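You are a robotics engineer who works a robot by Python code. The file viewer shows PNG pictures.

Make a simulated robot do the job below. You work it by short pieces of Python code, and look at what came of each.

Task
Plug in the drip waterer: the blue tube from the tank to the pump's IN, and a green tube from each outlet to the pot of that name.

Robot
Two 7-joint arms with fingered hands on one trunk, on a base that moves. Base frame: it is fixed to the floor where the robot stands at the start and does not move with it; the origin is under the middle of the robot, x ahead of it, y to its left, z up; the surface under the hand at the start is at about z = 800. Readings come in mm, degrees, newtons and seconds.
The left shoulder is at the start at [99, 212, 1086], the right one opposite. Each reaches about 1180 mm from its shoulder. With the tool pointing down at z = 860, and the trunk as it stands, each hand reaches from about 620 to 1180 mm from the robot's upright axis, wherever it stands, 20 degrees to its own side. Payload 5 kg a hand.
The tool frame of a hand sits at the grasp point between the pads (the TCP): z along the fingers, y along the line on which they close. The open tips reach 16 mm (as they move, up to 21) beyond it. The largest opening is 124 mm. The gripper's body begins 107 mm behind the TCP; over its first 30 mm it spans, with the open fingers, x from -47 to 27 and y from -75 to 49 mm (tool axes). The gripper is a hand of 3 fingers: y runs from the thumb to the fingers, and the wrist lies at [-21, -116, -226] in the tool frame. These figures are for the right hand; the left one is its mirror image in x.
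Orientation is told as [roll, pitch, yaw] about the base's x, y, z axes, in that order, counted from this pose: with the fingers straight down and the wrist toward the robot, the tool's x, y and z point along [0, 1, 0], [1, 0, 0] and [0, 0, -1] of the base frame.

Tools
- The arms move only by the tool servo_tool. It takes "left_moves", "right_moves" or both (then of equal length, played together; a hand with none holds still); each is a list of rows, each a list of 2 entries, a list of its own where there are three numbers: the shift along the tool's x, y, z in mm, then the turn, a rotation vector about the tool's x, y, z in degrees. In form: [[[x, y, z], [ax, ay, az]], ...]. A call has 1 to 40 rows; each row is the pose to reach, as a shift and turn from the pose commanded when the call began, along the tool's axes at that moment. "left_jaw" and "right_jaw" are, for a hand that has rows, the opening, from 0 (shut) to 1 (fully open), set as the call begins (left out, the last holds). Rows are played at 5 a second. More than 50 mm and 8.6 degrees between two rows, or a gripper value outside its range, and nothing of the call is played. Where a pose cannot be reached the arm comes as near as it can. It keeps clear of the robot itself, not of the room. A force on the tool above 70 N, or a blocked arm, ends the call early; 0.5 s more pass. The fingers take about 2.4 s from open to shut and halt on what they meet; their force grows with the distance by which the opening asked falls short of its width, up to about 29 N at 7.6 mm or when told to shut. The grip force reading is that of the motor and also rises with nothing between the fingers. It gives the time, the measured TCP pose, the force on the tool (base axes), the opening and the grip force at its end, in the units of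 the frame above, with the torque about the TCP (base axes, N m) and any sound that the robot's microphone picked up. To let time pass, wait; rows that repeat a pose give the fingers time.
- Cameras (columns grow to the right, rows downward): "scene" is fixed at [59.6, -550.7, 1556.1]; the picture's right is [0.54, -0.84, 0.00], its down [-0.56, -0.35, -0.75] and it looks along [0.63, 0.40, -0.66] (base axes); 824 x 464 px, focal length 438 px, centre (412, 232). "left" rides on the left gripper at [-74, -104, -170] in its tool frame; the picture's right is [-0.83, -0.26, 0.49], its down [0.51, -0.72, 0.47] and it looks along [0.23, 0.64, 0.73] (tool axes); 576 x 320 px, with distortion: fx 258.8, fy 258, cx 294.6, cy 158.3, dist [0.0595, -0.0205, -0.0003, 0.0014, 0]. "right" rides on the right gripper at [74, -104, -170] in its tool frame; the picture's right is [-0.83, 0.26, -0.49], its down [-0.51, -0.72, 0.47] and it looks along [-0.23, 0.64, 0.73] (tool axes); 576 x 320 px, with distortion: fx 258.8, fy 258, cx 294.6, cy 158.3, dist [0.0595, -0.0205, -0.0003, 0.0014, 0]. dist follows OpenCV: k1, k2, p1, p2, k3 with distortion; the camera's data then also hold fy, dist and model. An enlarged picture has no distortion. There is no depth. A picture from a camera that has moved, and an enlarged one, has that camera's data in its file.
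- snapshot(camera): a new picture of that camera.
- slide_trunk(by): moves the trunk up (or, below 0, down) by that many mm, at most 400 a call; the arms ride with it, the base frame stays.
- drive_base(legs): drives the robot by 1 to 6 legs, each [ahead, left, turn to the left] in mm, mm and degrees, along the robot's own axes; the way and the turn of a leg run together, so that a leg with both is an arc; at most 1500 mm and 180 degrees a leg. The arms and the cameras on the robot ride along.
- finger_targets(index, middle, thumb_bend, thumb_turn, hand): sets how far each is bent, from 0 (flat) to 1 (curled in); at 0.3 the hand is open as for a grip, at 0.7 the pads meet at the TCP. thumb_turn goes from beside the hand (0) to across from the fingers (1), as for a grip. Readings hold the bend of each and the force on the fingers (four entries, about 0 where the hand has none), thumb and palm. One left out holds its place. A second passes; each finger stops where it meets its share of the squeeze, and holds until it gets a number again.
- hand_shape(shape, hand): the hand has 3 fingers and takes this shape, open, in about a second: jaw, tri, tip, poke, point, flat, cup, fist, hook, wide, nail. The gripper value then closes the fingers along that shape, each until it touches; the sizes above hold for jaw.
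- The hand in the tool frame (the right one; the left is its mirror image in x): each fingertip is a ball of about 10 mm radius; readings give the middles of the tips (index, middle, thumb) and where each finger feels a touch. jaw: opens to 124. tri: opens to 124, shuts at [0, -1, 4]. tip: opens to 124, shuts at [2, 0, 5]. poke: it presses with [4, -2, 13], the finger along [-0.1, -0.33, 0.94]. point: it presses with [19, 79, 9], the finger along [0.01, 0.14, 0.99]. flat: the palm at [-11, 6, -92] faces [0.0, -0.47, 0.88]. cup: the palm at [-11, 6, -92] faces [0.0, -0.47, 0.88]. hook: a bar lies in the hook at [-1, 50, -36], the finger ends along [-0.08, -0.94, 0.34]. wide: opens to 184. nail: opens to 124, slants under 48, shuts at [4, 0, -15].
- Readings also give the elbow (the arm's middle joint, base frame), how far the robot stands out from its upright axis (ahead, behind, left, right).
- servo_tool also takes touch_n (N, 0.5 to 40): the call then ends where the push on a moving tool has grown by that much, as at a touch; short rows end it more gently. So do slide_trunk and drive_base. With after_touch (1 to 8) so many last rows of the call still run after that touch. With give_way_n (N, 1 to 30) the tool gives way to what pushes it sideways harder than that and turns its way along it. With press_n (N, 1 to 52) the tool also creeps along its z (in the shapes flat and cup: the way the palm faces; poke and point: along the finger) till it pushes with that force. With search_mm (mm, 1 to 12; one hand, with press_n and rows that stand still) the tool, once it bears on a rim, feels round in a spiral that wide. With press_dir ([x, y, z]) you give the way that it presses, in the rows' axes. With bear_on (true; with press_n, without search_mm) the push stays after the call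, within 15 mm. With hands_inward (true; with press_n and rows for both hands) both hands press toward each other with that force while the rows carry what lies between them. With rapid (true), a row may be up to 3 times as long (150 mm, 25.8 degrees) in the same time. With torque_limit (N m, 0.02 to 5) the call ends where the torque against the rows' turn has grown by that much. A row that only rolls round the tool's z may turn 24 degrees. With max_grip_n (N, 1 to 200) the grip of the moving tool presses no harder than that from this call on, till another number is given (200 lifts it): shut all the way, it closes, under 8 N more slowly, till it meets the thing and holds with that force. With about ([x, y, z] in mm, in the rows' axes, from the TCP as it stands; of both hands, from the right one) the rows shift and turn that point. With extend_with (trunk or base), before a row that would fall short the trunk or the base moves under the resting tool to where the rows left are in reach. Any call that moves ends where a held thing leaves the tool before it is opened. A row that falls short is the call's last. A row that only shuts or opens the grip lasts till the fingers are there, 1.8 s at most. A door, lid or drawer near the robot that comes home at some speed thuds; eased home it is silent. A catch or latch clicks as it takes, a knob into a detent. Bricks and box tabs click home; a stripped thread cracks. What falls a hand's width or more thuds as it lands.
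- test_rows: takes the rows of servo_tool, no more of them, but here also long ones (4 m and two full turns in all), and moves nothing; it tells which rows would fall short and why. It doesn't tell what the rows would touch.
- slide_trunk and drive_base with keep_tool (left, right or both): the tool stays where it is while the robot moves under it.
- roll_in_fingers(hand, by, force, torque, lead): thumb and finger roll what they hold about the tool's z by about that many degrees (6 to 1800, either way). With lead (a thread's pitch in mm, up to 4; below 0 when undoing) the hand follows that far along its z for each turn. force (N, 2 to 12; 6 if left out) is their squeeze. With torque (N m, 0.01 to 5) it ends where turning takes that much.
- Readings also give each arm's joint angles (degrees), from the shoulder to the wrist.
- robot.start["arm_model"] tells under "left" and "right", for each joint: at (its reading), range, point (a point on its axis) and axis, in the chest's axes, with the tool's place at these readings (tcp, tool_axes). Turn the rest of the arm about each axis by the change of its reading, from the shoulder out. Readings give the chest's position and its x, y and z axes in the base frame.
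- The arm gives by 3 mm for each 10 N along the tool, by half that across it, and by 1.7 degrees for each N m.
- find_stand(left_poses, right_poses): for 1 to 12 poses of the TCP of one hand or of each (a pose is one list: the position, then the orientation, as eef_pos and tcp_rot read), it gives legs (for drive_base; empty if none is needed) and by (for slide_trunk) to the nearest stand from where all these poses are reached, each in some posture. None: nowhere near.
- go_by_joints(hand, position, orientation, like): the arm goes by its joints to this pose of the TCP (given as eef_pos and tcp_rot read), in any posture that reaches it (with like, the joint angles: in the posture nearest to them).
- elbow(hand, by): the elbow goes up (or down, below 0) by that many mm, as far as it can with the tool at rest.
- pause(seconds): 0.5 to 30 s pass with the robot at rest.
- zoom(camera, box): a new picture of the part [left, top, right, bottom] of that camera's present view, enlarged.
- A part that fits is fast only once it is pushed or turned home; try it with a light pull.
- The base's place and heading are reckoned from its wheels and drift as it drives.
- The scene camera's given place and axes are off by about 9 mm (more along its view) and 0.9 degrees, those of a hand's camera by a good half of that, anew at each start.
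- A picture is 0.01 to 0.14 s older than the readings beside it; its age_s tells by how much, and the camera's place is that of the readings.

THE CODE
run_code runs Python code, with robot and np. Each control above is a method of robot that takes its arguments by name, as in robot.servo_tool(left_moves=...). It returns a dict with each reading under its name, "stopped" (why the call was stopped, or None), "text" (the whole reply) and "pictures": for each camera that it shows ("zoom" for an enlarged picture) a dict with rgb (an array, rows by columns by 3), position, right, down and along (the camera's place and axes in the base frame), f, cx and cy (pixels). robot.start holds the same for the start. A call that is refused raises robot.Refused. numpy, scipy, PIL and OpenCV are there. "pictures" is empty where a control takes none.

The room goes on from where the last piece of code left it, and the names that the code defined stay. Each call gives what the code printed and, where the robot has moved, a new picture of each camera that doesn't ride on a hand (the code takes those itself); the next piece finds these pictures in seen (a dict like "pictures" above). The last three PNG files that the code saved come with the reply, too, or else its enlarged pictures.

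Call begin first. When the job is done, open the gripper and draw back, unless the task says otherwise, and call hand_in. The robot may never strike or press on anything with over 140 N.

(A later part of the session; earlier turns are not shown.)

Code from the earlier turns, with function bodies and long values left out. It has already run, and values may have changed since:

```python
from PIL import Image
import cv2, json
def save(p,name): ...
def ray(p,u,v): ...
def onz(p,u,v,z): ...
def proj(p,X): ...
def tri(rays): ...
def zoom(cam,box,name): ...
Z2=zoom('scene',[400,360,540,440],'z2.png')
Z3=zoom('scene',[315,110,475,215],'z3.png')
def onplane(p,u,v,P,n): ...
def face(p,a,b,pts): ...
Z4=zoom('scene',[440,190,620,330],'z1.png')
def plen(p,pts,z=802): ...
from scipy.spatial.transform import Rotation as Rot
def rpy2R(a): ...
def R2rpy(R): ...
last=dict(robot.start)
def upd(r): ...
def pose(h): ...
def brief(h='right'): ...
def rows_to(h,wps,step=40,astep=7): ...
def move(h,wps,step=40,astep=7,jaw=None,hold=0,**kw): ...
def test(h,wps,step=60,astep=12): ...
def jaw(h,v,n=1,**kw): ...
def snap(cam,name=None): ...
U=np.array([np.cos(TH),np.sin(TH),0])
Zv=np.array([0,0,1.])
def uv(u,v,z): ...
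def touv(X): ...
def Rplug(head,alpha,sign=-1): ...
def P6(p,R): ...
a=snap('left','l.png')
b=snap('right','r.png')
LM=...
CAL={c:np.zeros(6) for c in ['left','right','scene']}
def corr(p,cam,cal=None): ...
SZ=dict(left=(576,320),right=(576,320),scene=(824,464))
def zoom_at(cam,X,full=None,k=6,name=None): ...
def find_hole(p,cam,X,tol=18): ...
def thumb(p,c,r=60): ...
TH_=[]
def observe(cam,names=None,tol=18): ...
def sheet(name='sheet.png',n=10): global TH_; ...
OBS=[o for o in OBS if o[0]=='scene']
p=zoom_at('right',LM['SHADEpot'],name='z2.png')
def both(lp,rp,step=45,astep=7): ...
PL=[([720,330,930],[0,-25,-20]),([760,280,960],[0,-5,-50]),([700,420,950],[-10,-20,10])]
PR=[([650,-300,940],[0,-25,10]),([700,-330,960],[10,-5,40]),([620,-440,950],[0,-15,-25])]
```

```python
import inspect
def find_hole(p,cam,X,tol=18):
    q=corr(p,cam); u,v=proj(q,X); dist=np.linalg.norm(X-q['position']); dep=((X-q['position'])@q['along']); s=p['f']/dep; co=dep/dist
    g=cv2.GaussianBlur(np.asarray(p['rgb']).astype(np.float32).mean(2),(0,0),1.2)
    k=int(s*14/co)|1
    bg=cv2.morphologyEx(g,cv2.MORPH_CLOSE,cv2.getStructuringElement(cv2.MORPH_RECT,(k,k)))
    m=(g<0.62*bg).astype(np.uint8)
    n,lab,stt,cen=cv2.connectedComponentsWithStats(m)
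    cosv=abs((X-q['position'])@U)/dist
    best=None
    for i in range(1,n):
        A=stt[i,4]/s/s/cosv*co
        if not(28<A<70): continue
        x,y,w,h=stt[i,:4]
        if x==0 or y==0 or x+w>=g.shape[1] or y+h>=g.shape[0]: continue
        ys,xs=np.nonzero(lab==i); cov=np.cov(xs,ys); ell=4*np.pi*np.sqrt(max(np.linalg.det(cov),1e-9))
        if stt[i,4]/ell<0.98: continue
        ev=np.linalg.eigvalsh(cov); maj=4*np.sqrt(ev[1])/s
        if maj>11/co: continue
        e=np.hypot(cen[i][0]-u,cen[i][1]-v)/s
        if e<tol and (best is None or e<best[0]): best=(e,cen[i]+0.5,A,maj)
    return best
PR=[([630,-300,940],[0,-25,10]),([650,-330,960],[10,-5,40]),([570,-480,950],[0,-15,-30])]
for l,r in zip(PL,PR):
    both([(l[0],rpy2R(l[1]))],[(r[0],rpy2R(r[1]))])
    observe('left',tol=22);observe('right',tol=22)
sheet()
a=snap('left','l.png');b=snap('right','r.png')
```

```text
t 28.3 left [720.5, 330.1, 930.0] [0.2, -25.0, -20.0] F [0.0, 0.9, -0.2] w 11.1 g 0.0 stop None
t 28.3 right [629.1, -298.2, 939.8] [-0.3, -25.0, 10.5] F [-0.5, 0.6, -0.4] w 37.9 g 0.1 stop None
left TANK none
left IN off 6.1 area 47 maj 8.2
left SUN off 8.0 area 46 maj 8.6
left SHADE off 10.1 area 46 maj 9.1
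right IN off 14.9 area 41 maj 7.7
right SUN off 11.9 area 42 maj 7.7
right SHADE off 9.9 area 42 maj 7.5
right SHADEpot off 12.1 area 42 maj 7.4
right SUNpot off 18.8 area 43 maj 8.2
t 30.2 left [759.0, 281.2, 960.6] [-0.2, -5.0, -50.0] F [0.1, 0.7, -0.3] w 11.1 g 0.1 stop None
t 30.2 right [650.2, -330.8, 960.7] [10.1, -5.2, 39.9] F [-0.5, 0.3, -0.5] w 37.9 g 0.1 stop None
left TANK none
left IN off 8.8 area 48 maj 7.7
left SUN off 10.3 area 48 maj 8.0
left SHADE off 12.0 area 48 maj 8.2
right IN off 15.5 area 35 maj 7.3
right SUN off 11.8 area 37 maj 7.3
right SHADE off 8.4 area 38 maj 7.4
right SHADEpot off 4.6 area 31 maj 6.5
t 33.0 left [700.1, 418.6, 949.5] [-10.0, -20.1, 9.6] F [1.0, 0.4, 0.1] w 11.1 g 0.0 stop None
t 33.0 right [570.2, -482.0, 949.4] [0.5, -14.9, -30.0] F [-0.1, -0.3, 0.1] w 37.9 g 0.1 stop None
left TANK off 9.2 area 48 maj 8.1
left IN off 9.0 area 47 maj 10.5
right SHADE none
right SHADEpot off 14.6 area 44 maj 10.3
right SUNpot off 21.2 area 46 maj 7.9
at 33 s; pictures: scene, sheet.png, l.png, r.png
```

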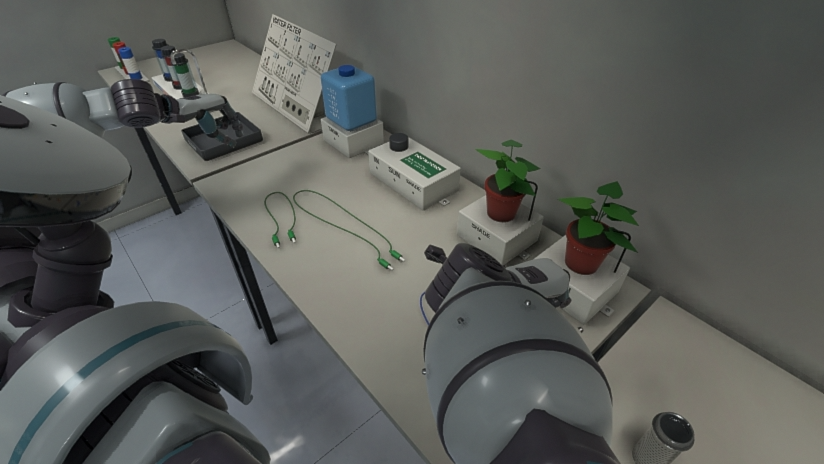

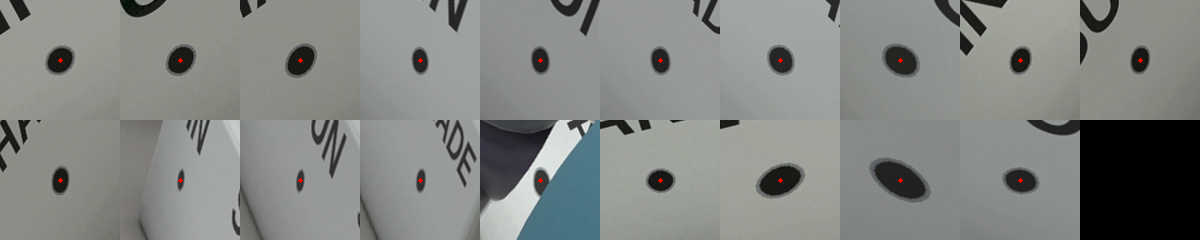

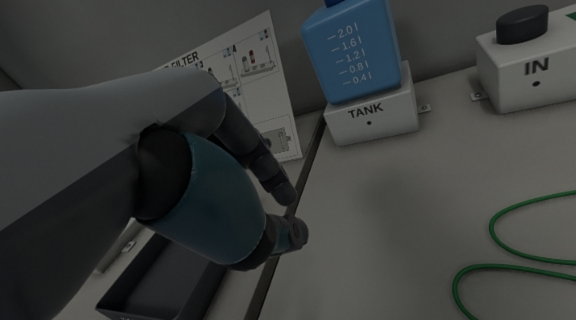

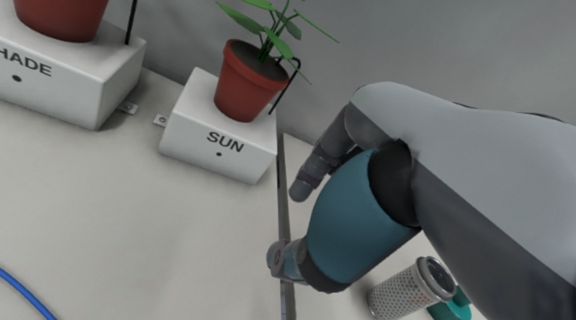

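```python
from scipy.optimize import least_squares
idx=[i for i,o in enumerate(OBS) if o[0]=='right' and o[1]=='SHADEpot']; print(idx)
OBS.pop(idx[2])
strip=lambda p:{k:v for k,v in p.items() if k!='rgb'}
for n,px in dict(SUN=(409,309),SHADE=(492.5,366.5)).items(): OBS.append(('scene',n,strip(Z3),np.array(px)))
for n,px in dict(SHADEpot=(244.5,161),SUNpot=(502.5,339.5)).items(): OBS.append(('scene',n,strip(Z4),np.array(px)))
def bundle(OBS,verbose=True):
    names=list(LM); cams=['left','right','scene']
    def unpack(x): return {c:x[6*i:6*i+6] for i,c in enumerate(cams)},{n:x[18+3*i:21+3*i] for i,n in enumerate(names)}
    def res(x,raw=False):
        cal,lm=unpack(x); r=[]
        for cam,n,p,px in OBS:
            q=corr(p,cam,cal[cam]); o,d=ray(q,*px); e=lm[n]-o; e=e-d*(e@d)
            r+= list(np.array([e@q['right'],e@q['down'],e@q['along']])/(1 if raw else 0.6))
        if raw: return np.array(r).reshape(-1,3)
        for c in cams:
            s=(10,1.0) if c=='scene' else (5,0.6)
            r+=list(cal[c][:3]/s[0])+list(cal[c][3:]/s[1])
        return np.array(r)
    x0=np.concatenate([CAL[c] for c in cams]+[LM[n] for n in names])
    s=least_squares(res,x0); cal,lm=unpack(s.x)
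    sd=np.sqrt(np.diag(np.linalg.inv(s.jac.T@s.jac))); sc,sl=unpack(sd)
    if verbose:
        for c in cams: print(c,cal[c],sc[c])
        for n in names: print(n,lm[n],touv(lm[n]),sl[n])
        print(np.linalg.norm(res(s.x,True),axis=1).round(1))
    return cal,lm
cal,lm=bundle(OBS)
CAL.update(cal);LM.update(lm)
```

```text
[8, 15, 23, 26]
left [ 3.266  0.271 10.495 -0.049  0.048  0.602] [2.747 2.77  1.85  0.332 0.305 0.176]
right [ 1.954 -1.406  2.309  0.878  0.465  0.378] [2.229 2.616 1.192 0.206 0.184 0.139]
scene [ 3.347  2.051  4.883 -0.402  0.297 -0.093] [7.397 7.913 5.374 0.382 0.363 0.317]
TANK [984.097 319.431 838.257] [855.904 581.301 838.257] [2.164 1.181 1.743]
IN [922.172 107.253 837.316] [855.633 360.273 837.316] [1.022 1.24  1.561]
SUN [898.915  30.513 837.673] [854.709 280.09  837.673] [0.964 1.271 1.621]
SHADE [875.871 -46.202 837.766] [853.983 199.993 837.766] [0.993 1.27  1.707]
SHADEpot [ 811.895 -276.671  832.72 ] [856.846 -39.174 832.72 ] [2.038 0.958 2.392]
SUNpot [ 747.953 -490.899  832.285] [ 855.211 -262.735  832.285] [2.556 1.604 3.34 ]
[0.4 0.6 1.2 1.1 1.2 1.2 1.5 1.2 0.9 0.6 0.7 0.9 1.1 1.3 1.4 1.4 0.3 0.4
 0.3 0.3 0.7 0.6 0.3 1.  1.  1.1 0.5 0.2 0.5 0.2 0.1]
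at 33 s; pictures: none, as the robot has not moved
```

```python
q=corr(Z2,'scene')
for n,pts in dict(b1=[(241,176),(267,286),(277,333)],b2=[(362,156),(392,265),(404,311)]).items():
    print(n,[onz(q,*k,807) for k in pts])
print('cartridge',onz(corr(seen['scene'],'scene'),668,430,900))
upd(robot.slide_trunk(by=100)); brief('right'); print(last['chest position'],last['right_joint angles'])
c=(onz(q,362,156,807)*0.4+onz(q,392,265,807)*0.6); print(c)
Rg=Rplug(-138,20)
print(R2rpy(Rg))
test('right',[(c+[0,0,120],Rg),(c+[0,0,5],Rg)])
```

```text
b1 [array([ 431.814, -384.802,  807.   ]), array([ 405.048, -408.989,  807.   ]), array([ 393.969, -418.56 ,  807.   ])]
b2 [array([ 458.143, -413.677,  807.   ]), array([ 431.261, -437.935,  807.   ]), array([ 420.339, -447.529,  807.   ])]
cartridge [ 512.291 -722.156  900.   ]
t 34.8 right [570.7, -480.6, 1048.4] [0.2, -14.8, -29.9] F [0.6, -0.2, 0.0] w 37.9 g 0.0 stop None
[64.8, 0.7, 1189.9] [57.4, 106.4, -24.6, 138.9, 49.1, -68.9, 85.6]
[ 442.014 -428.232  807.   ]
[-20.   0. -48.]
right hand would fall short: row 3, 4, 5, 6 (row 3: joint 4 at its end (1 is at the shoulder); short by 48.0 mm and 8.0 degrees; another posture of the arm reaches the last pose; with extend_with the robot looks for a place from which the rows are in reach)
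right fingertips at the last pose, as now bent (base frame): [[460.0, -450.0, 808.0], [444.0, -421.0, 870.0], [420.0, -408.0, 809.0]]
at 35 s; pictures: scene
```

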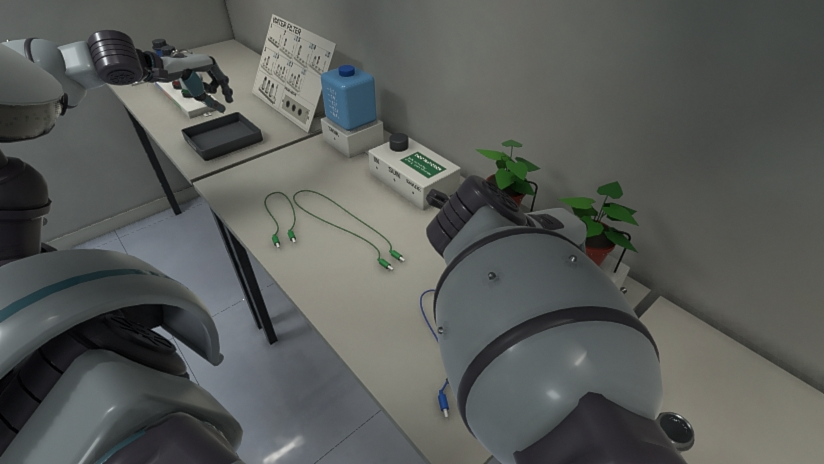

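```python
r=upd(robot.drive_base(legs=[[-140,70,0]])); brief('right'); print(last['robot x, y, heading'],last['stands out'])
test('right',[(c+[0,0,120],Rg),(c+[0,0,5],Rg)])
```

```text
t 36.8 right [433.6, -413.0, 1047.3] [0.3, -14.8, -29.9] F [0.5, 0.1, -0.7] w 37.9 g 0.0 stop None
[-137.6, 70.3, 0.1] [741.0, 278.0, 771.0, 768.0]
every row is in reach
right fingertips at the last pose, as now bent (base frame): [[459.0, -449.0, 809.0], [444.0, -420.0, 871.0], [420.0, -406.0, 810.0]]
at 37 s; pictures: scene
```

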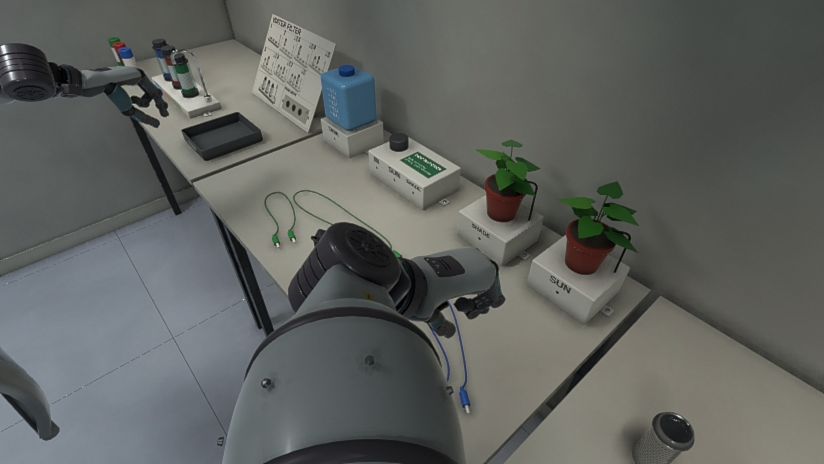

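```python
def dirv(h): return np.array([np.cos(np.radians(h)),np.sin(np.radians(h)),0])
move('right',[(c+[0,0,150]+dirv(-138)*30,Rg),(c+[0,0,70]+dirv(-138)*40,Rg)],jaw=0.19)
b=snap('right','r.png')
pz=zoom_at('right',c+dirv(132)*15,b,k=3,name='z1.png')
print(last['right_joint angles'],last['right_elbow'],last['right_fingertips'])
```

```text
t 39.3 right [412.0, -454.6, 878.7] [-20.1, 0.0, -48.2] F [0.3, -0.2, -0.3] w 20.1 g 0.0 stop None
[65.3, 79.0, -40.8, 126.6, 40.5, -107.2, 78.4] [31.0, -606.9, 1102.5] [[2.1, 20.6, 6.2], [-12.9, -4.3, -57.0], [0.3, -21.2, 4.0]]
at 39 s; pictures: scene, r.png, z1.png
```

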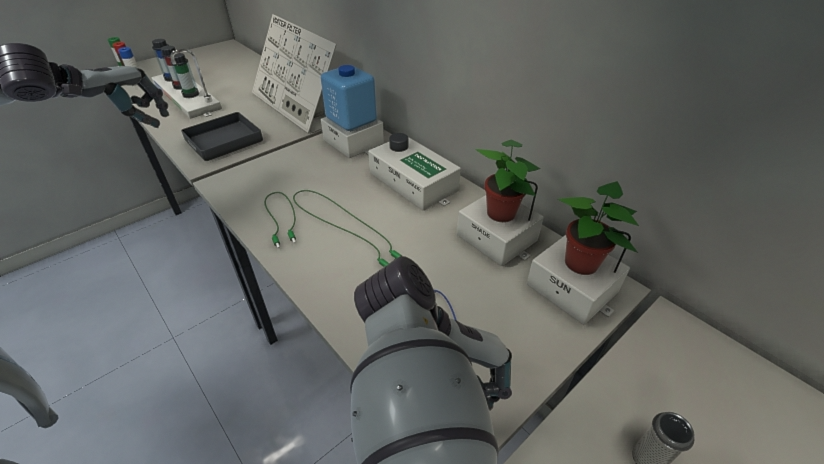

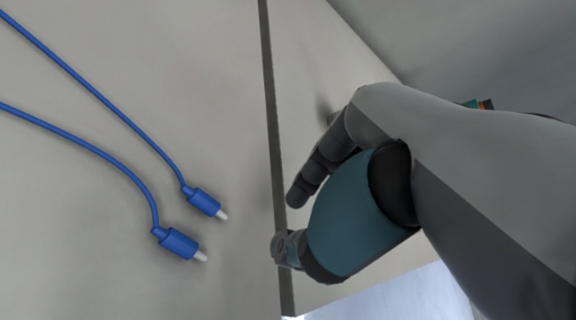

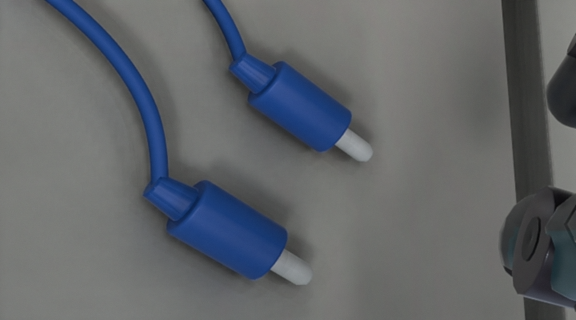

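```python
from scipy.optimize import minimize
pA=pz
move('right',[(c+[0,0,50]+dirv(-138)*80+dirv(-48)*40,Rplug(-128,20))])
pB=zoom_at('right',c+dirv(132)*15,k=3,name='z2.png')
DIM=dict(r=7.0,L=26.0,rs=3.0,Ls=15.0,Lr=10.0)
def axes_of(head,pit):
    d=dirv(head)*np.cos(np.radians(pit))+Zv*np.sin(np.radians(pit)); e1=np.cross(Zv,d);e1/=np.linalg.norm(e1); return d,e1,np.cross(d,e1)
def projN(q,X):
    X=X-q['position']; z=X@q['along']; return np.stack([q['cx']+q['f']*(X@q['right'])/z,q['cy']+q['f']*(X@q['down'])/z],1)
ang=np.linspace(0,2*np.pi,32,endpoint=False)
def plug_polys(q,F,head,pit,D=None):
    # F: centre of the body's front face
    D=D or DIM; d,e1,e2=axes_of(head,pit); ring=np.outer(np.cos(ang),e1)+np.outer(np.sin(ang),e2)
    def hull(sec): return cv2.convexHull(projN(q,np.vstack([F+d*s+ring*r for s,r in sec])).astype(np.float32))[:,0]
    body=hull([(0,D['r']-.7),(-.7,D['r']),(-D['L']+.7,D['r']),(-D['L'],D['r']-.7)])
    rel=hull([(-D['L'],4.0),(-D['L']-D['Lr'],2.8)])
    stem=hull([(0,D['rs']),(D['Ls']-2,D['rs']),(D['Ls'],D['rs']-1.2)])
    front=(q['position']-F)@d>0
    return body,rel,stem,front
def fillp(shape,P):
    m=np.zeros(shape,np.uint8); cv2.fillConvexPoly(m,np.round((P-0.5)*16).astype(np.int32),255,cv2.LINE_AA,4); return m.astype(np.float32)/255
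def colmask(p,col):
    im=np.asarray(p['rgb']).astype(np.float32); im=cv2.GaussianBlur(im,(0,0),0.8); R_,G,B=im[...,0],im[...,1],im[...,2]; s=im.sum(2)+15
    v=(B-np.maximum(R_,G))/s if col=='b' else (G-np.maximum(R_,B))/s
    return np.clip((v-0.085)/0.04,-1,1)
def overlay(p,cam,fits,name,D=None,gain=True):
    q=corr(p,cam); im=np.asarray(p['rgb']).astype(np.float32); im=np.clip(im*(130/im.mean()),0,255).astype(np.uint8).copy()
    im=cv2.resize(im,None,fx=1.5,fy=1.5,interpolation=cv2.INTER_CUBIC)
    for F,h,pt in fits:
        for P in plug_polys(q,F,h,pt,D)[:3]: cv2.polylines(im,[np.round((P*1.5-0.5)*16).astype(np.int32)],True,(255,60,0),1,cv2.LINE_AA,4)
    if name: Image.fromarray(im).save(name)
    return im
qa,qb=corr(pA,'right'),corr(pB,'right')
for nm,pts in dict(b2=[(238,68),(338,133),(370,156)],b1=[(153,192),(270,257),(309,278)]).items():
    P=[onz(qa,*k,807) for k in pts]; print(nm,P, np.degrees(np.arctan2(*(P[2]-P[0])[[1,0]])))
save(pA,'z1.png')
```

```text
t 40.2 right [410.2, -511.8, 858.0] [-20.2, 0.2, -37.8] F [-0.2, -0.1, -0.8] w 20.1 g 0.1 stop None
b2 [array([ 460.336, -410.417,  807.   ]), array([ 435.074, -435.587,  807.   ]), array([ 425.461, -444.331,  807.   ])] -135.8005068347206
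b1 [array([ 434.959, -381.621,  807.   ]), array([ 409.28 , -406.006,  807.   ]), array([ 399.834, -415.181,  807.   ])] -136.30492798756842
at 40 s; pictures: scene, z2.png, z1.png
```

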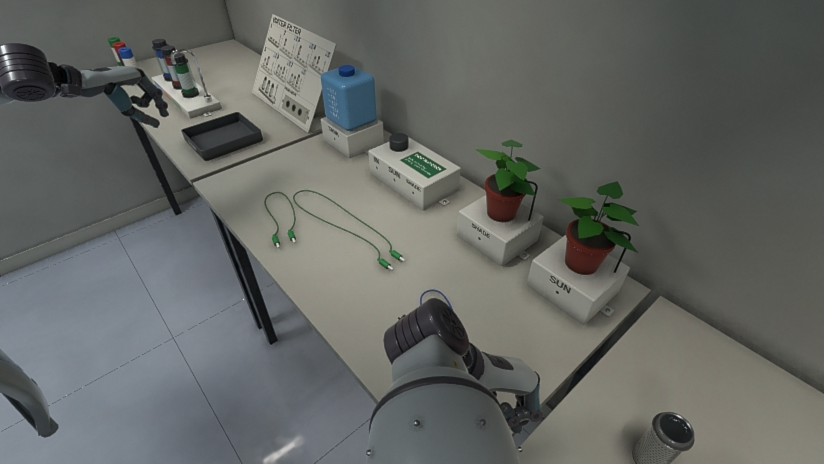

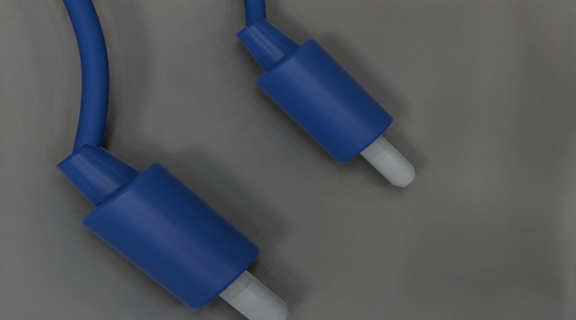

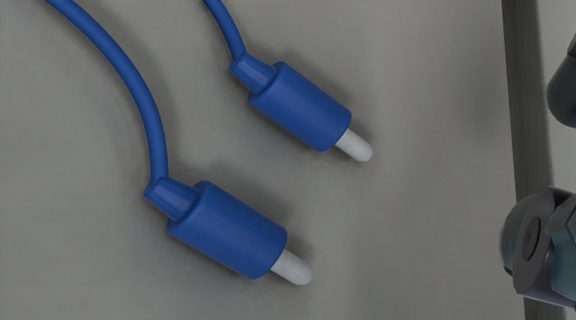

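```python
def score(views,F,h,pt,D=None):
    s=0
    for q,M in views:
        body,rel,stem,front=plug_polys(q,F,h,pt,D)
        m=np.maximum(fillp(M.shape,body),fillp(M.shape,rel))
        if front: m=m*(1-fillp(M.shape,stem))
        sc=q['f']/((F-q['position'])@q['along'])
        s+=(m*M).sum()/sc**2
    return -s
def nm(f,x0,steps,it=2):
    x=np.array(x0,float)
    for k in range(it):
        sim=np.vstack([x]+[x+np.eye(len(x))[i]*steps[i]/(1+k) for i in range(len(x))])
        x=minimize(f,x,method='Nelder-Mead',options=dict(initial_simplex=sim,xatol=0.02,fatol=0.02,maxfev=900)).x
    return x,f(x)
vs=[(qa,colmask(pA,'b')),(qb,colmask(pB,'b'))]
f=lambda x:score(vs,x[:3],x[3],0,dict(r=x[4],L=x[5],rs=3,Ls=15,Lr=x[6]))
x,s=nm(f,[435,-435.6,807,-136,7,26,10],[2,2,2,4,1,2,1],3);print(x,s)
D=dict(r=x[4],L=x[5],rs=3,Ls=15,Lr=x[6])
Image.fromarray(np.vstack([overlay(pA,'right',[(x[:3],x[3],0)],None,D),overlay(pB,'right',[(x[:3],x[3],0)],None,D)])).save('z1.png')
print(tri([ray(qa,370,156),ray(qb,409,182)]))
```

```text
[ 435.726 -441.415  795.697 -138.183    7.505   28.02    12.426] -1109.0539570007413
(array([ 425.093, -444.385,  806.401]), [0.45723743265285904, 0.4572374326527165])
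at 40 s; pictures: z1.png
```

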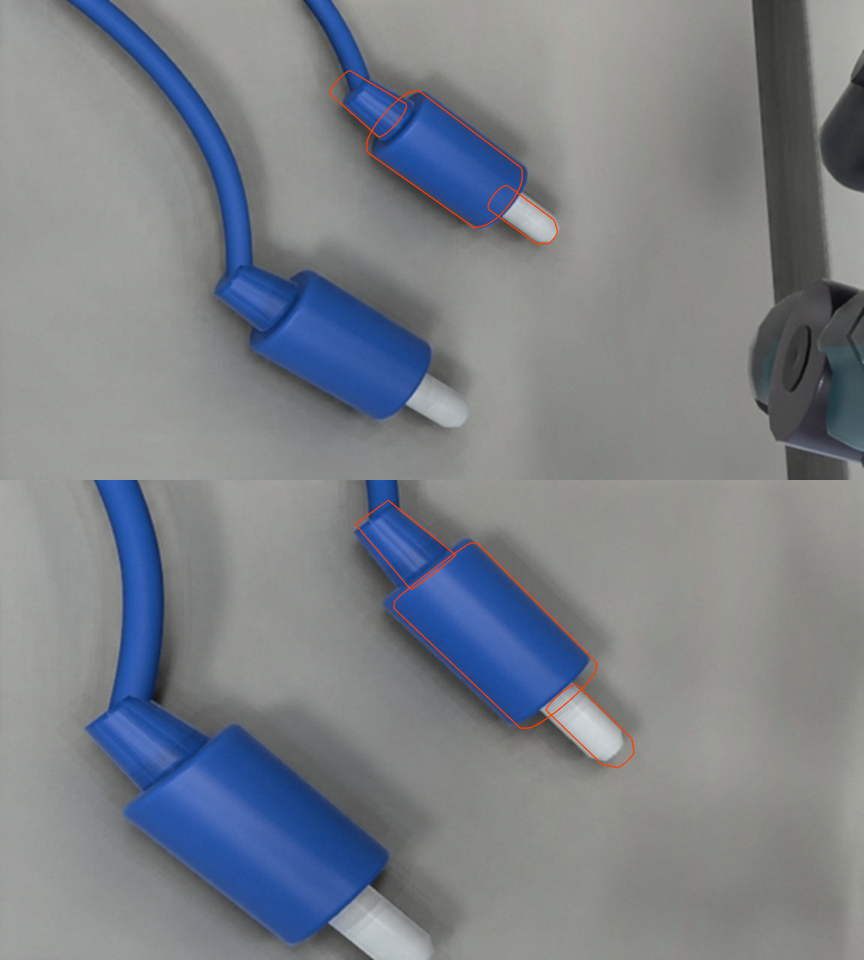

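```python
def mkview(p,cam,col,X):
    q=corr(p,cam); return (q,colmask(p,col),q['f']/((np.asarray(X)-q['position'])@q['along']))
def score(views,F,h,pt,D=None):
    s=0
    for q,M,sc in views:
        body,rel,stem,front=plug_polys(q,F,h,pt,D)
        m=np.maximum(fillp(M.shape,body),fillp(M.shape,rel))
        if front: m=m*(1-fillp(M.shape,stem))
        s+=(m*M).sum()/sc**2
    return -s
vs=[mkview(pA,'right','b',c),mkview(pB,'right','b',c)]
f=lambda x:score(vs,x[:3],x[3],0,dict(r=x[4],L=x[5],rs=3,Ls=15,Lr=x[6]))
x,s=nm(f,[435,-435.6,807,-136,7,26,10],[2,2,2,4,1,2,1],3);print(x,s)
D=dict(r=x[4],L=x[5],rs=3,Ls=14,Lr=x[6])
Image.fromarray(np.vstack([overlay(pA,'right',[(x[:3],x[3],0)],None,D),overlay(pB,'right',[(x[:3],x[3],0)],None,D)])).save('z1.png')
```

```text
[ 435.406 -435.105  806.044 -138.077    7.344   26.051   10.901] -1026.8947159550105
at 40 s; pictures: z1.png
```

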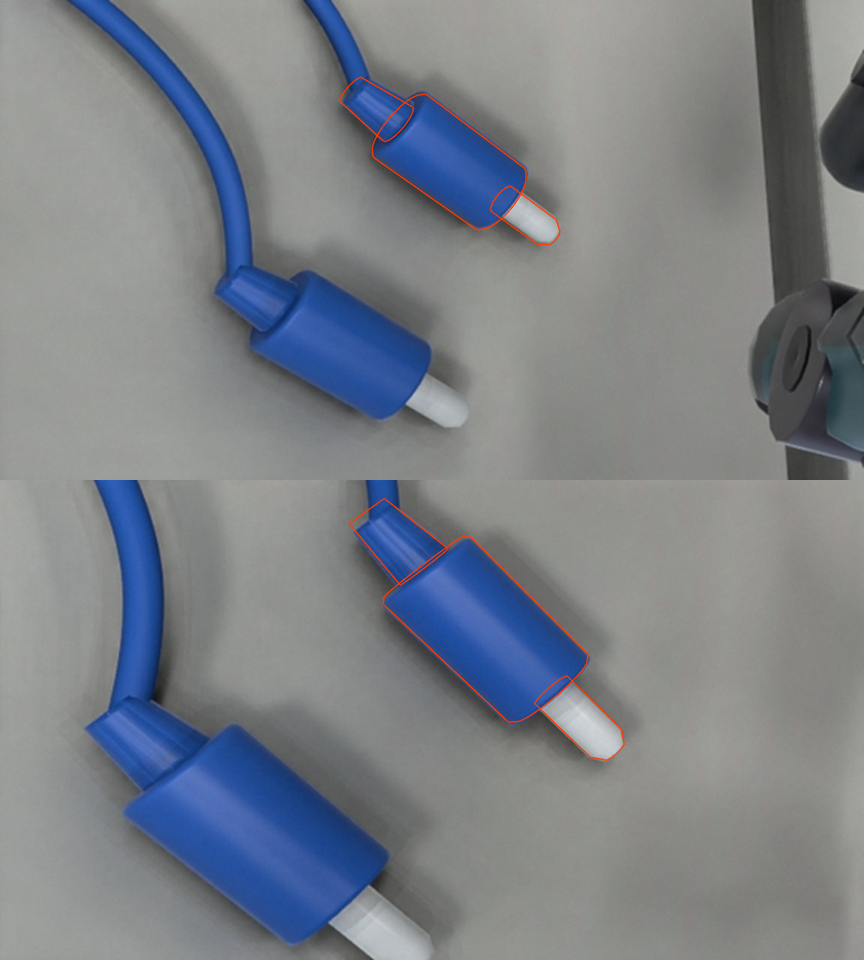

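```python
DIM=dict(r=7.35,L=26.0,rs=3.0,Ls=14.0,Lr=10.0)
Fp=x[:3].copy(); hd=x[3]
PINCH=np.array([1.0,0,5.0])
def settle(h,p,R,n=2,tol=0.4):
    for i in range(n):
        p0,Ra=pose(h)
        if np.linalg.norm(p0-p)<tol and np.degrees(Rot.from_matrix(Ra.T@R).magnitude())<0.35: break
        move(h,[(p,R)])
Rg=Rplug(hd,20); G=Fp-dirv(hd)*15; 
tp=lambda z:np.array([G[0],G[1],z])-Rg@PINCH
move('right',[(tp(860),Rg),(tp(830),Rg)],step=30)
settle('right',tp(828),Rg)
b=snap('right','r.png'); zoom_at('right',G,b,k=3,name='z1.png')
print(last['right_fingertips'])
```

```text
t 41.7 right [445.8, -423.2, 835.2] [-20.1, -0.2, -48.0] F [-0.6, -0.3, 0.0] w 20.1 g 0.1 stop None
t 42.3 right [446.7, -425.0, 831.6] [-20.1, -0.2, -48.0] F [-0.2, -0.6, 0.2] w 20.1 g 0.0 stop None
t 42.9 right [448.1, -424.3, 832.6] [-19.4, 0.3, -48.2] F [0.1, -0.1, 0.1] w 20.1 g 0.1 stop None
[[2.1, 20.6, 6.2], [-12.9, -4.3, -57.0], [0.3, -21.2, 4.0]]
at 43 s; pictures: scene, r.png, z1.png
```

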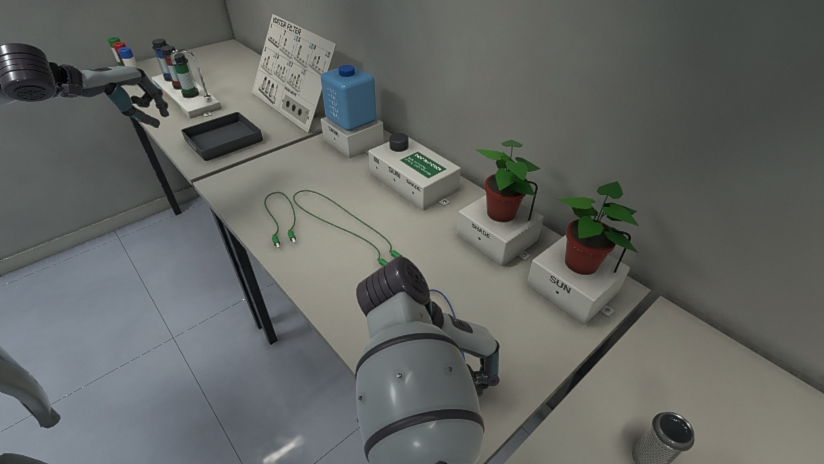

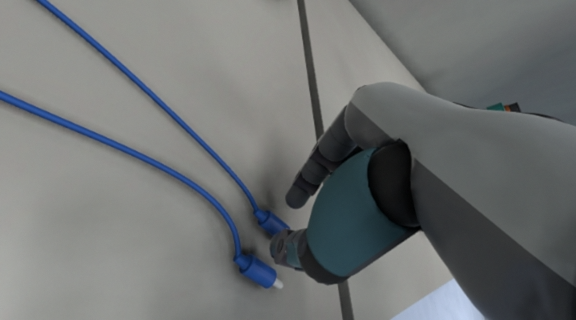

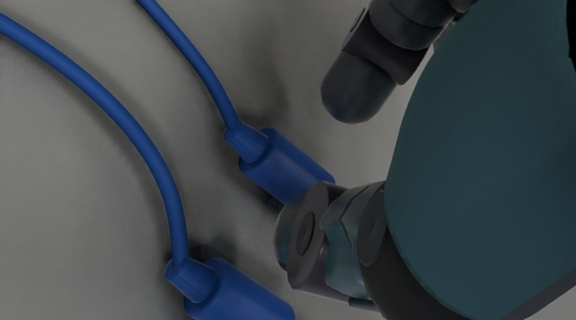

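```python
print(tp(828))
move('right',[(tp(815),Rg)],step=8)
r=move('right',[(tp(805),Rg)],step=1.5,touch_n=2.5)
print(r['text'])
def tips(h='right'):
    p,R=pose(h); return np.array([p+R@np.array(t) for t in last[h+'_fingertips']])
print(tips())
b=snap('right'); pz=zoom_at('right',G,b,k=4); overlay(pz,'right',[(Fp,hd,0)],'z1.png');
```

```text
[ 447.14  -424.568  833.04 ]
t 43.7 right [446.1, -425.6, 821.2] [-19.9, -0.2, -48.1] F [1.0, 0.2, 0.3] w 20.1 g 0.0 stop None
t 45.2 right [446.6, -423.2, 818.8] [-19.9, -0.3, -48.1] F [-0.3, -0.2, 0.9] w 20.2 g 0.0 stop stopped in row 5 (right hand): the force on the tool changed by as much as was asked; the commanded pose now lies on the row's line, as far along as the tool got
clock: 45.2
left_eef_pos: [562.7, 486.9, 1049.0]
left_tcp_rot: [-10.0, -20.2, 9.7]
left_ft_force: [-0.6, 0.9, 0.1]
left_wrist_torque: [0.0, -0.01, 0.02]
left_width: 11.1
left_gripper_force: 0.2
left_shape: tip
left_bend: [0.65, 0.93, 0.67, 1.0]
left_finger forces: [0.0, 0.0, 0.1, 0.0, 0.0, 0.0]
left_fingertips: [[-3.5, 15.9, 5.4], [13.8, -3.8, -55.9], [0.0, -17.0, 3.9]]
left_joint angles: [68.2, 85.3, -29.4, 125.3, 50.9, -54.3, 60.1]
left_elbow: [5.4, 754.0, 1151.2]
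right_eef_pos: [446.6, -423.2, 818.8]
right_tcp_rot: [-19.9, -0.3, -48.1]
right_ft_force: [-0.3, -0.2, 0.9]
right_wrist_torque: [0.0, 0.0, -0.01]
right_width: 20.2
right_gripper_force: 0.0
right_shape: tip
right_bend: [0.61, 0.93, 0.63, 1.0]
right_finger forces: [0.3, 0.0, 0.0, 0.1, 0.1, 0.0]
right_fingertips: [[2.1, 20.6, 6.2], [-12.9, -4.3, -57.0], [0.3, -21.2, 4.0]]
right_joint angles: [65.1, 69.9, -43.8, 121.7, 32.8, -108.5, 78.4]
right_elbow: [69.4, -584.6, 1035.3]
right joints allow a turn about the tool's z of: [10.0, -250.0]
trunk travel left (down, up): [-371.0, 192.0]
robot x, y, heading: [-137.7, 70.3, 0.1]
stands out: [740.0, 279.0, 771.0, 744.0]
chest position: [-71.8, 68.8, 1187.2]
chest axes: [[0.8532, -0.0003, -0.5215], [0.0004, 1.0, -0.0001], [0.5215, -0.0001, 0.8532]]
stopped in row 5 (right hand): the force on the tool changed by as much as was asked; the commanded pose now lies on the row's line, as far along as the tool got
[[ 460.279 -438.649  812.363]
 [ 448.938 -414.917  876.764]
 [ 431.652 -408.157  814.826]]
at 45 s; pictures: scene, z1.png
```

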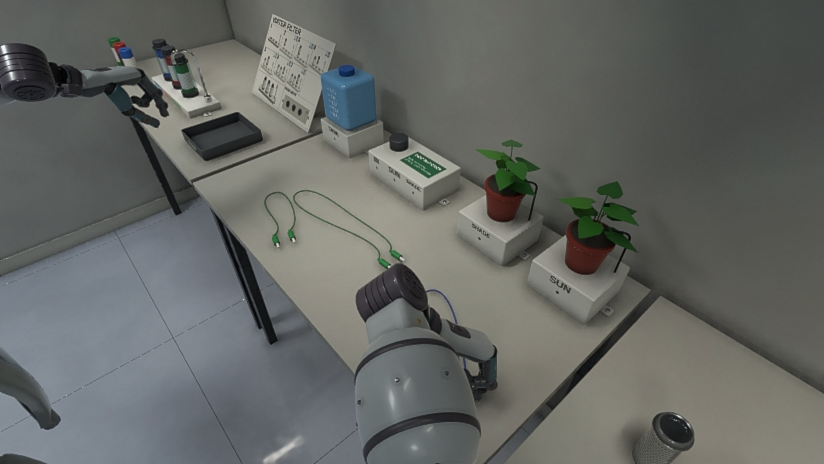

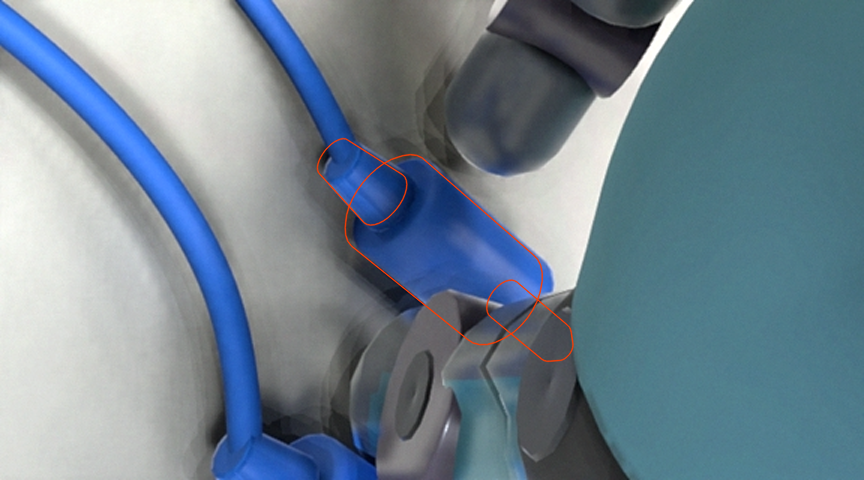

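```python
p0,Ra=pose('right')
r=jaw('right',0.165,4,press_n=2.5,press_dir=(Ra.T@-Zv).tolist()); print(tips(),last['right_finger forces'])
r=jaw('right',0.0,6,max_grip_n=12); print(tips(),last['right_finger forces'],last['right_fingertips'])
b=snap('right'); pz=zoom_at('right',G,b,k=4); overlay(pz,'right',[(Fp,hd,0)],'z1.png');
```

```text
t 46.1 right [446.6, -424.0, 817.7] [-19.9, -0.3, -48.1] F [-1.0, -1.3, 2.6] w 22.2 g 0.0 stop None
[[ 460.145 -439.29   812.749]
 [ 448.938 -415.717  875.664]
 [ 431.403 -408.91   813.887]] [1.4, 0.1, 0.0, 0.1, 0.9, 0.1]
t 47.9 right [447.6, -423.9, 819.0] [-19.9, -0.4, -48.1] F [0.6, 0.3, 4.0] w 6.1 g 4.8 stop None
[[ 457.415 -433.967  812.187]
 [ 450.793 -412.89   885.203]
 [ 436.738 -414.461  816.036]] [9.1, 0.0, 0.0, 0.0, 5.2, 0.0] [[2.9, 14.0, 6.3], [-13.4, -5.6, -65.6], [-0.7, -14.3, 3.3]]
at 48 s; pictures: scene, z1.png
```

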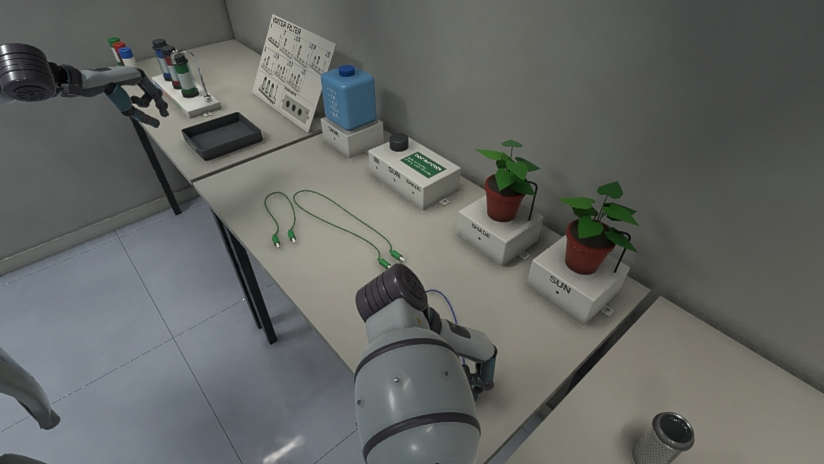

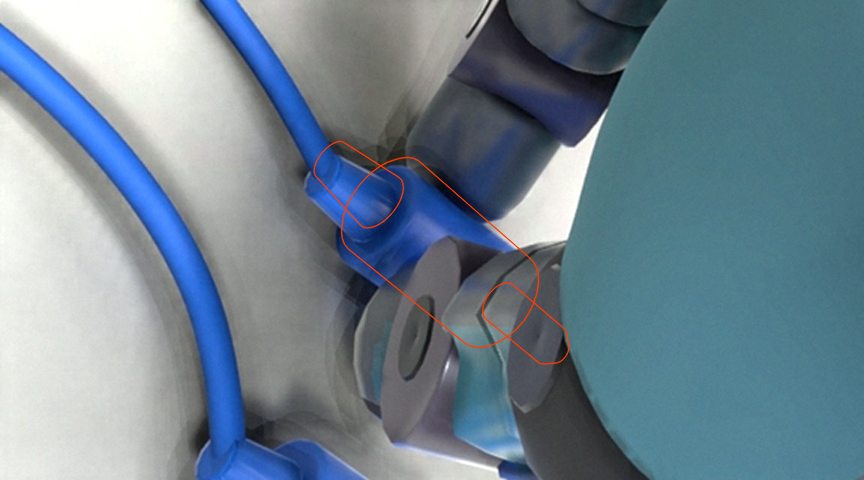

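```python
p0,Ra=pose('right')
r=move('right',[(p0+[0,0,8],None)],step=3,hold=3); print(tips(),last['right_finger forces'],last['right_fingertips'])
print([l for l in r['text'].split('\n') if 'touch' in l or 'sound' in l])
b=snap('right'); pz=zoom_at('right',G,b,k=4); overlay(pz,'right',[(Fp+[0,0,8],hd,0)],'z1.png');
```

```text
t 49.2 right [447.4, -425.4, 824.3] [-19.9, -0.1, -48.1] F [0.4, 0.0, 0.0] w 6.3 g 5.5 stop None
[[ 457.191 -435.44   817.414]
 [ 452.894 -414.669  892.111]
 [ 437.775 -415.369  820.935]] [5.0, 0.0, 0.0, 0.0, 5.3, 0.0] [[2.9, 14.0, 6.3], [-12.5, -4.2, -67.6], [0.7, -13.9, 3.3]]
['right_touch: [[3.0, 6.8, 8.5], -, [2.2, -7.1, 7.3]]']
at 49 s; pictures: scene, z1.png
```

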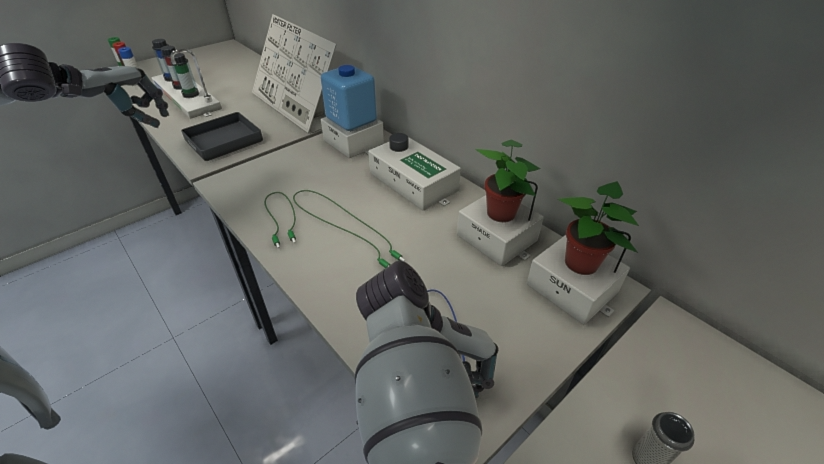

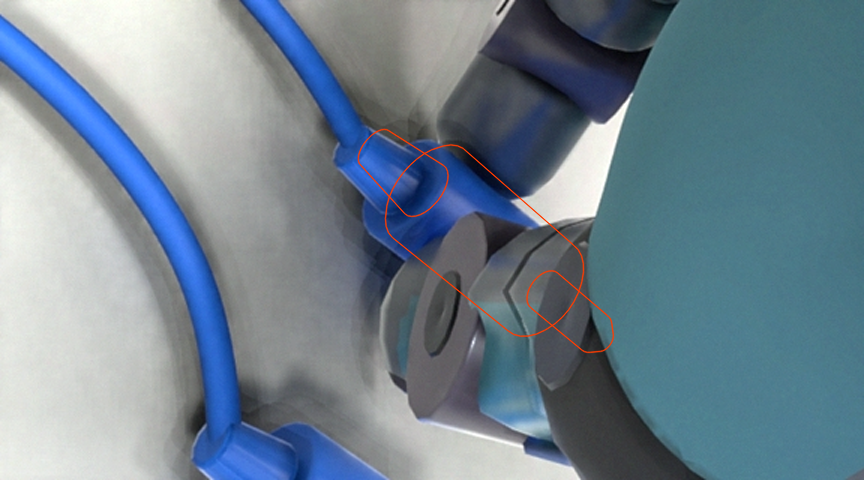

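```python
def touchinfo(r=None):
    t=(r or last)['text']; print([l for l in t.split('\n') if l.startswith('right_touch') or 'sound' in l or 'heard' in l], last['right_finger forces'],last['right_fingertips'])
for g in [20,200]:
    r=jaw('right',0.0,6,max_grip_n=g); touchinfo(r)
print(r['text'])
```

```text
t 50.5 right [447.4, -425.4, 824.3] [-19.9, -0.1, -48.1] F [0.0, 0.6, 0.1] w 6.3 g 4.8 stop None
['right_touch: [[3.6, 6.4, 8.0], -, [2.4, -8.3, 6.5]]'] [5.0, 0.0, 0.0, 0.0, 5.2, 0.0] [[2.9, 14.0, 6.3], [-11.7, -4.0, -65.0], [0.7, -13.9, 3.3]]
t 51.8 right [447.4, -425.4, 824.3] [-19.9, -0.1, -48.1] F [0.0, 0.6, -0.6] w 6.3 g 4.6 stop None
['right_touch: [[3.0, 6.0, 8.1], -, [1.8, -7.2, 7.4]]'] [5.0, 0.0, 0.0, 0.0, 5.2, 0.0] [[2.9, 14.0, 6.3], [-11.5, -4.2, -64.3], [0.7, -13.9, 3.3]]
clock: 51.8
left_eef_pos: [562.7, 486.9, 1049.0]
left_tcp_rot: [-10.0, -20.2, 9.7]
left_ft_force: [-0.7, -0.7, -0.9]
left_mean force: [0.02, -0.25, -0.08]
left_wrist_torque: [0.0, 0.02, -0.01]
left_width: 11.1
left_gripper_force: 0.0
left_shape: tip
left_bend: [0.65, 0.93, 0.67, 1.0]
left_finger forces: [0.0, 0.1, 0.0, 0.0, 0.0, 0.0]
left_fingertips: [[-3.5, 15.9, 5.4], [13.8, -3.8, -55.9], [0.0, -17.0, 3.9]]
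left_joint angles: [68.2, 85.3, -29.4, 125.3, 50.9, -54.3, 60.1]
left_elbow: [5.4, 754.0, 1151.2]
right_eef_pos: [447.4, -425.4, 824.3]
right_tcp_rot: [-19.9, -0.1, -48.1]
right_ft_force: [0.0, 0.6, -0.6]
right_mean force: [-0.12, -0.17, 0.03]
right_wrist_torque: [-0.03, 0.02, -0.01]
right_width: 6.3
right_gripper_force: 4.6
right_shape: tip
right_bend: [0.66, 0.97, 0.67, 1.0]
right_finger forces: [5.0, 0.0, 0.0, 0.0, 5.2, 0.0]
right_fingertips: [[2.9, 14.0, 6.3], [-11.5, -4.2, -64.3], [0.7, -13.9, 3.3]]
right_touch: [[3.0, 6.0, 8.1], -, [1.8, -7.2, 7.4]]
right_joint angles: [65.4, 70.0, -43.4, 121.8, 33.1, -108.9, 78.0]
right_elbow: [69.5, -582.2, 1036.6]
right joints allow a turn about the tool's z of: [10.0, -250.0]
trunk travel left (down, up): [-371.0, 192.0]
robot x, y, heading: [-137.7, 70.3, 0.1]
stands out: [740.0, 279.0, 771.0, 745.0]
chest position: [-72.0, 68.5, 1188.7]
chest axes: [[0.8532, -0.0003, -0.5216], [0.0004, 1.0, 0.0], [0.5216, -0.0002, 0.8532]]
at 52 s; pictures: scene
```

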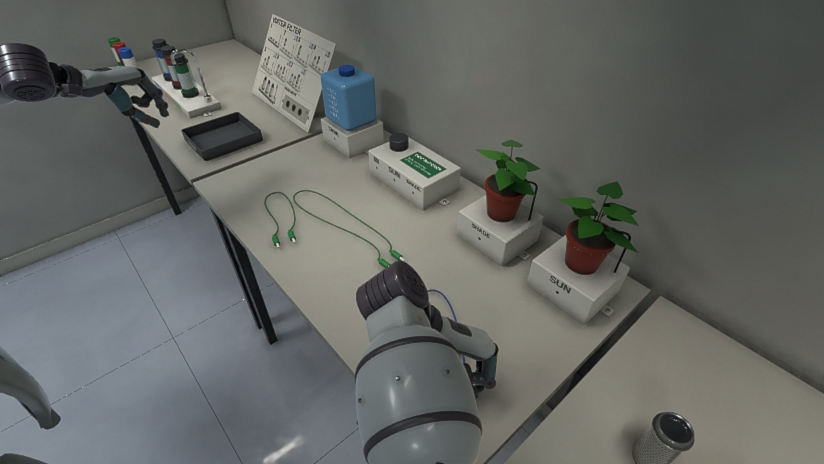

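```python
p0,Ra=pose('right')
W=[(p0+[0,0,40],None),(uv(660,-240,880),Rplug(-90,20)),(uv(730,-120,890),Rplug(-50,20))]
test('right',W)
r=move('right',W,step=20,astep=5); touchinfo(r)
b=snap('right','r.png')
```

```text
every row is in reach
right fingertips at the last pose, as now bent (base frame): [[678.0, -308.0, 882.0], [658.0, -312.0, 953.0], [657.0, -327.0, 886.0]]
t 53.6 right [488.2, -419.1, 870.5] [-20.2, 0.3, -31.5] F [-0.5, -0.1, -0.8] w 0.0 g 8.1 stop stopped in row 7 (right hand): the held thing left the tool; the commanded pose is now the measured one
[] [0.0, 0.0, 0.0, 0.1, 0.1, 0.0] [[3.0, 7.8, 5.8], [-13.1, -4.0, -56.2], [0.5, -10.2, 4.0]]
at 54 s; pictures: scene, r.png
```

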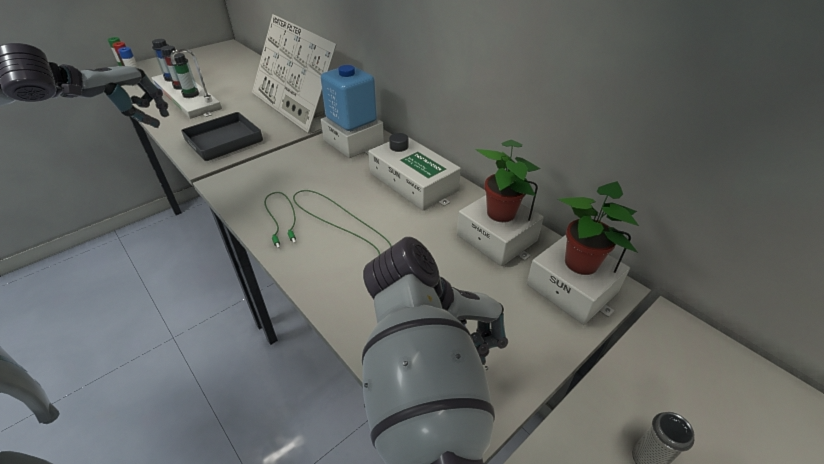

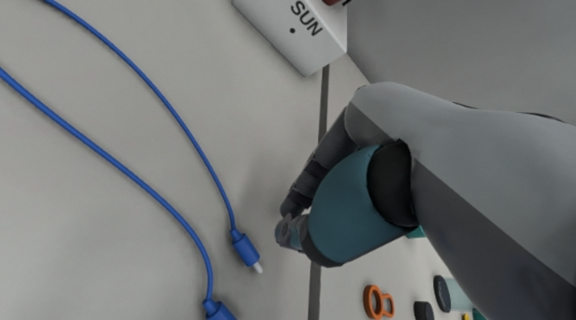

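```python
MOUNT={}
for h in ['left','right']:
    p=snap(h); P,R=pose(h)
    MOUNT[h]=(R.T@(p['position']-P), R.T@np.array([p['right'],p['down'],p['along']]).T)
print(MOUNT)
def lookpose(h,cpos,target,px,Rref):
    t,C=MOUNT[h]; dc=np.array([(px[0]-294.6)/258.8,(px[1]-158.3)/258,1]); dt=C@dc/np.linalg.norm(dc)
    w=np.asarray(target,float)-cpos; w/=np.linalg.norm(w); a=Rref@dt
    ax=np.cross(a,w); an=np.arctan2(np.linalg.norm(ax),a@w)
    R=Rot.from_rotvec(ax/np.linalg.norm(ax)*an).as_matrix()@Rref
    return np.asarray(cpos,float)-R@t,R
def fit_table(p,cam,col,rear_px=None,tip_px=None,F0=None,h0=None,z=807.0):
    q=corr(p,cam)
    if F0 is None:
        A,B=onz(q,*rear_px,z),onz(q,*tip_px,z); h0=np.degrees(np.arctan2(*(B-A)[[1,0]])); F0=(A+B)/2+dirv(h0)*11
    vs=[mkview(p,cam,col,F0)]
    x,s=nm(lambda x:score(vs,np.array([x[0],x[1],z]),x[2],0),[F0[0],F0[1],h0],[2,2,5],3)
    return np.array([x[0],x[1],z]),x[2],s
q=corr(b,'right'); A,B=onz(q,233,232,807),onz(q,261,272,807); print(A,B)
pz=zoom_at('right',(A+B)/2,b,k=4)
h0=np.degrees(np.arctan2(*(B-A)[[1,0]]))
Fp,hd,s=fit_table(pz,'right','b',F0=(A+B)/2+dirv(h0)*11,h0=h0); print(Fp,hd,s)
overlay(pz,'right',[(Fp,hd,0)],'z1.png')
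lp,lR=lookpose('left',np.array([520,60,1020.]),Fp+[0,0,20],(400,130),rpy2R([0,-30,-60])); print(lp,R2rpy(lR))
test('left',[(lp,lR)])
```

```text
{'left': (array([ -74.898, -104.194, -170.706]), array([[-0.83 ,  0.507,  0.232],
       [-0.261, -0.721,  0.642],
       [ 0.493,  0.472,  0.731]])), 'right': (array([  72.51 , -103.163, -169.633]), array([[-0.829, -0.509, -0.231],
       [ 0.264, -0.721,  0.641],
       [-0.492,  0.47 ,  0.732]]))}
[ 484.369 -406.671  807.   ] [ 447.589 -437.25   807.   ]
[ 458.264 -428.359  807.   ] -141.4765250674683 -508.5636674731427
[ 596.364 -110.056  915.807] [-12.393 -30.636 -77.115]
every row is in reach
left fingertips at the last pose, as now bent (base frame): [[597.0, -126.0, 921.0], [614.0, -74.0, 960.0], [593.0, -97.0, 904.0]]
at 54 s; pictures: scene, z1.png
```

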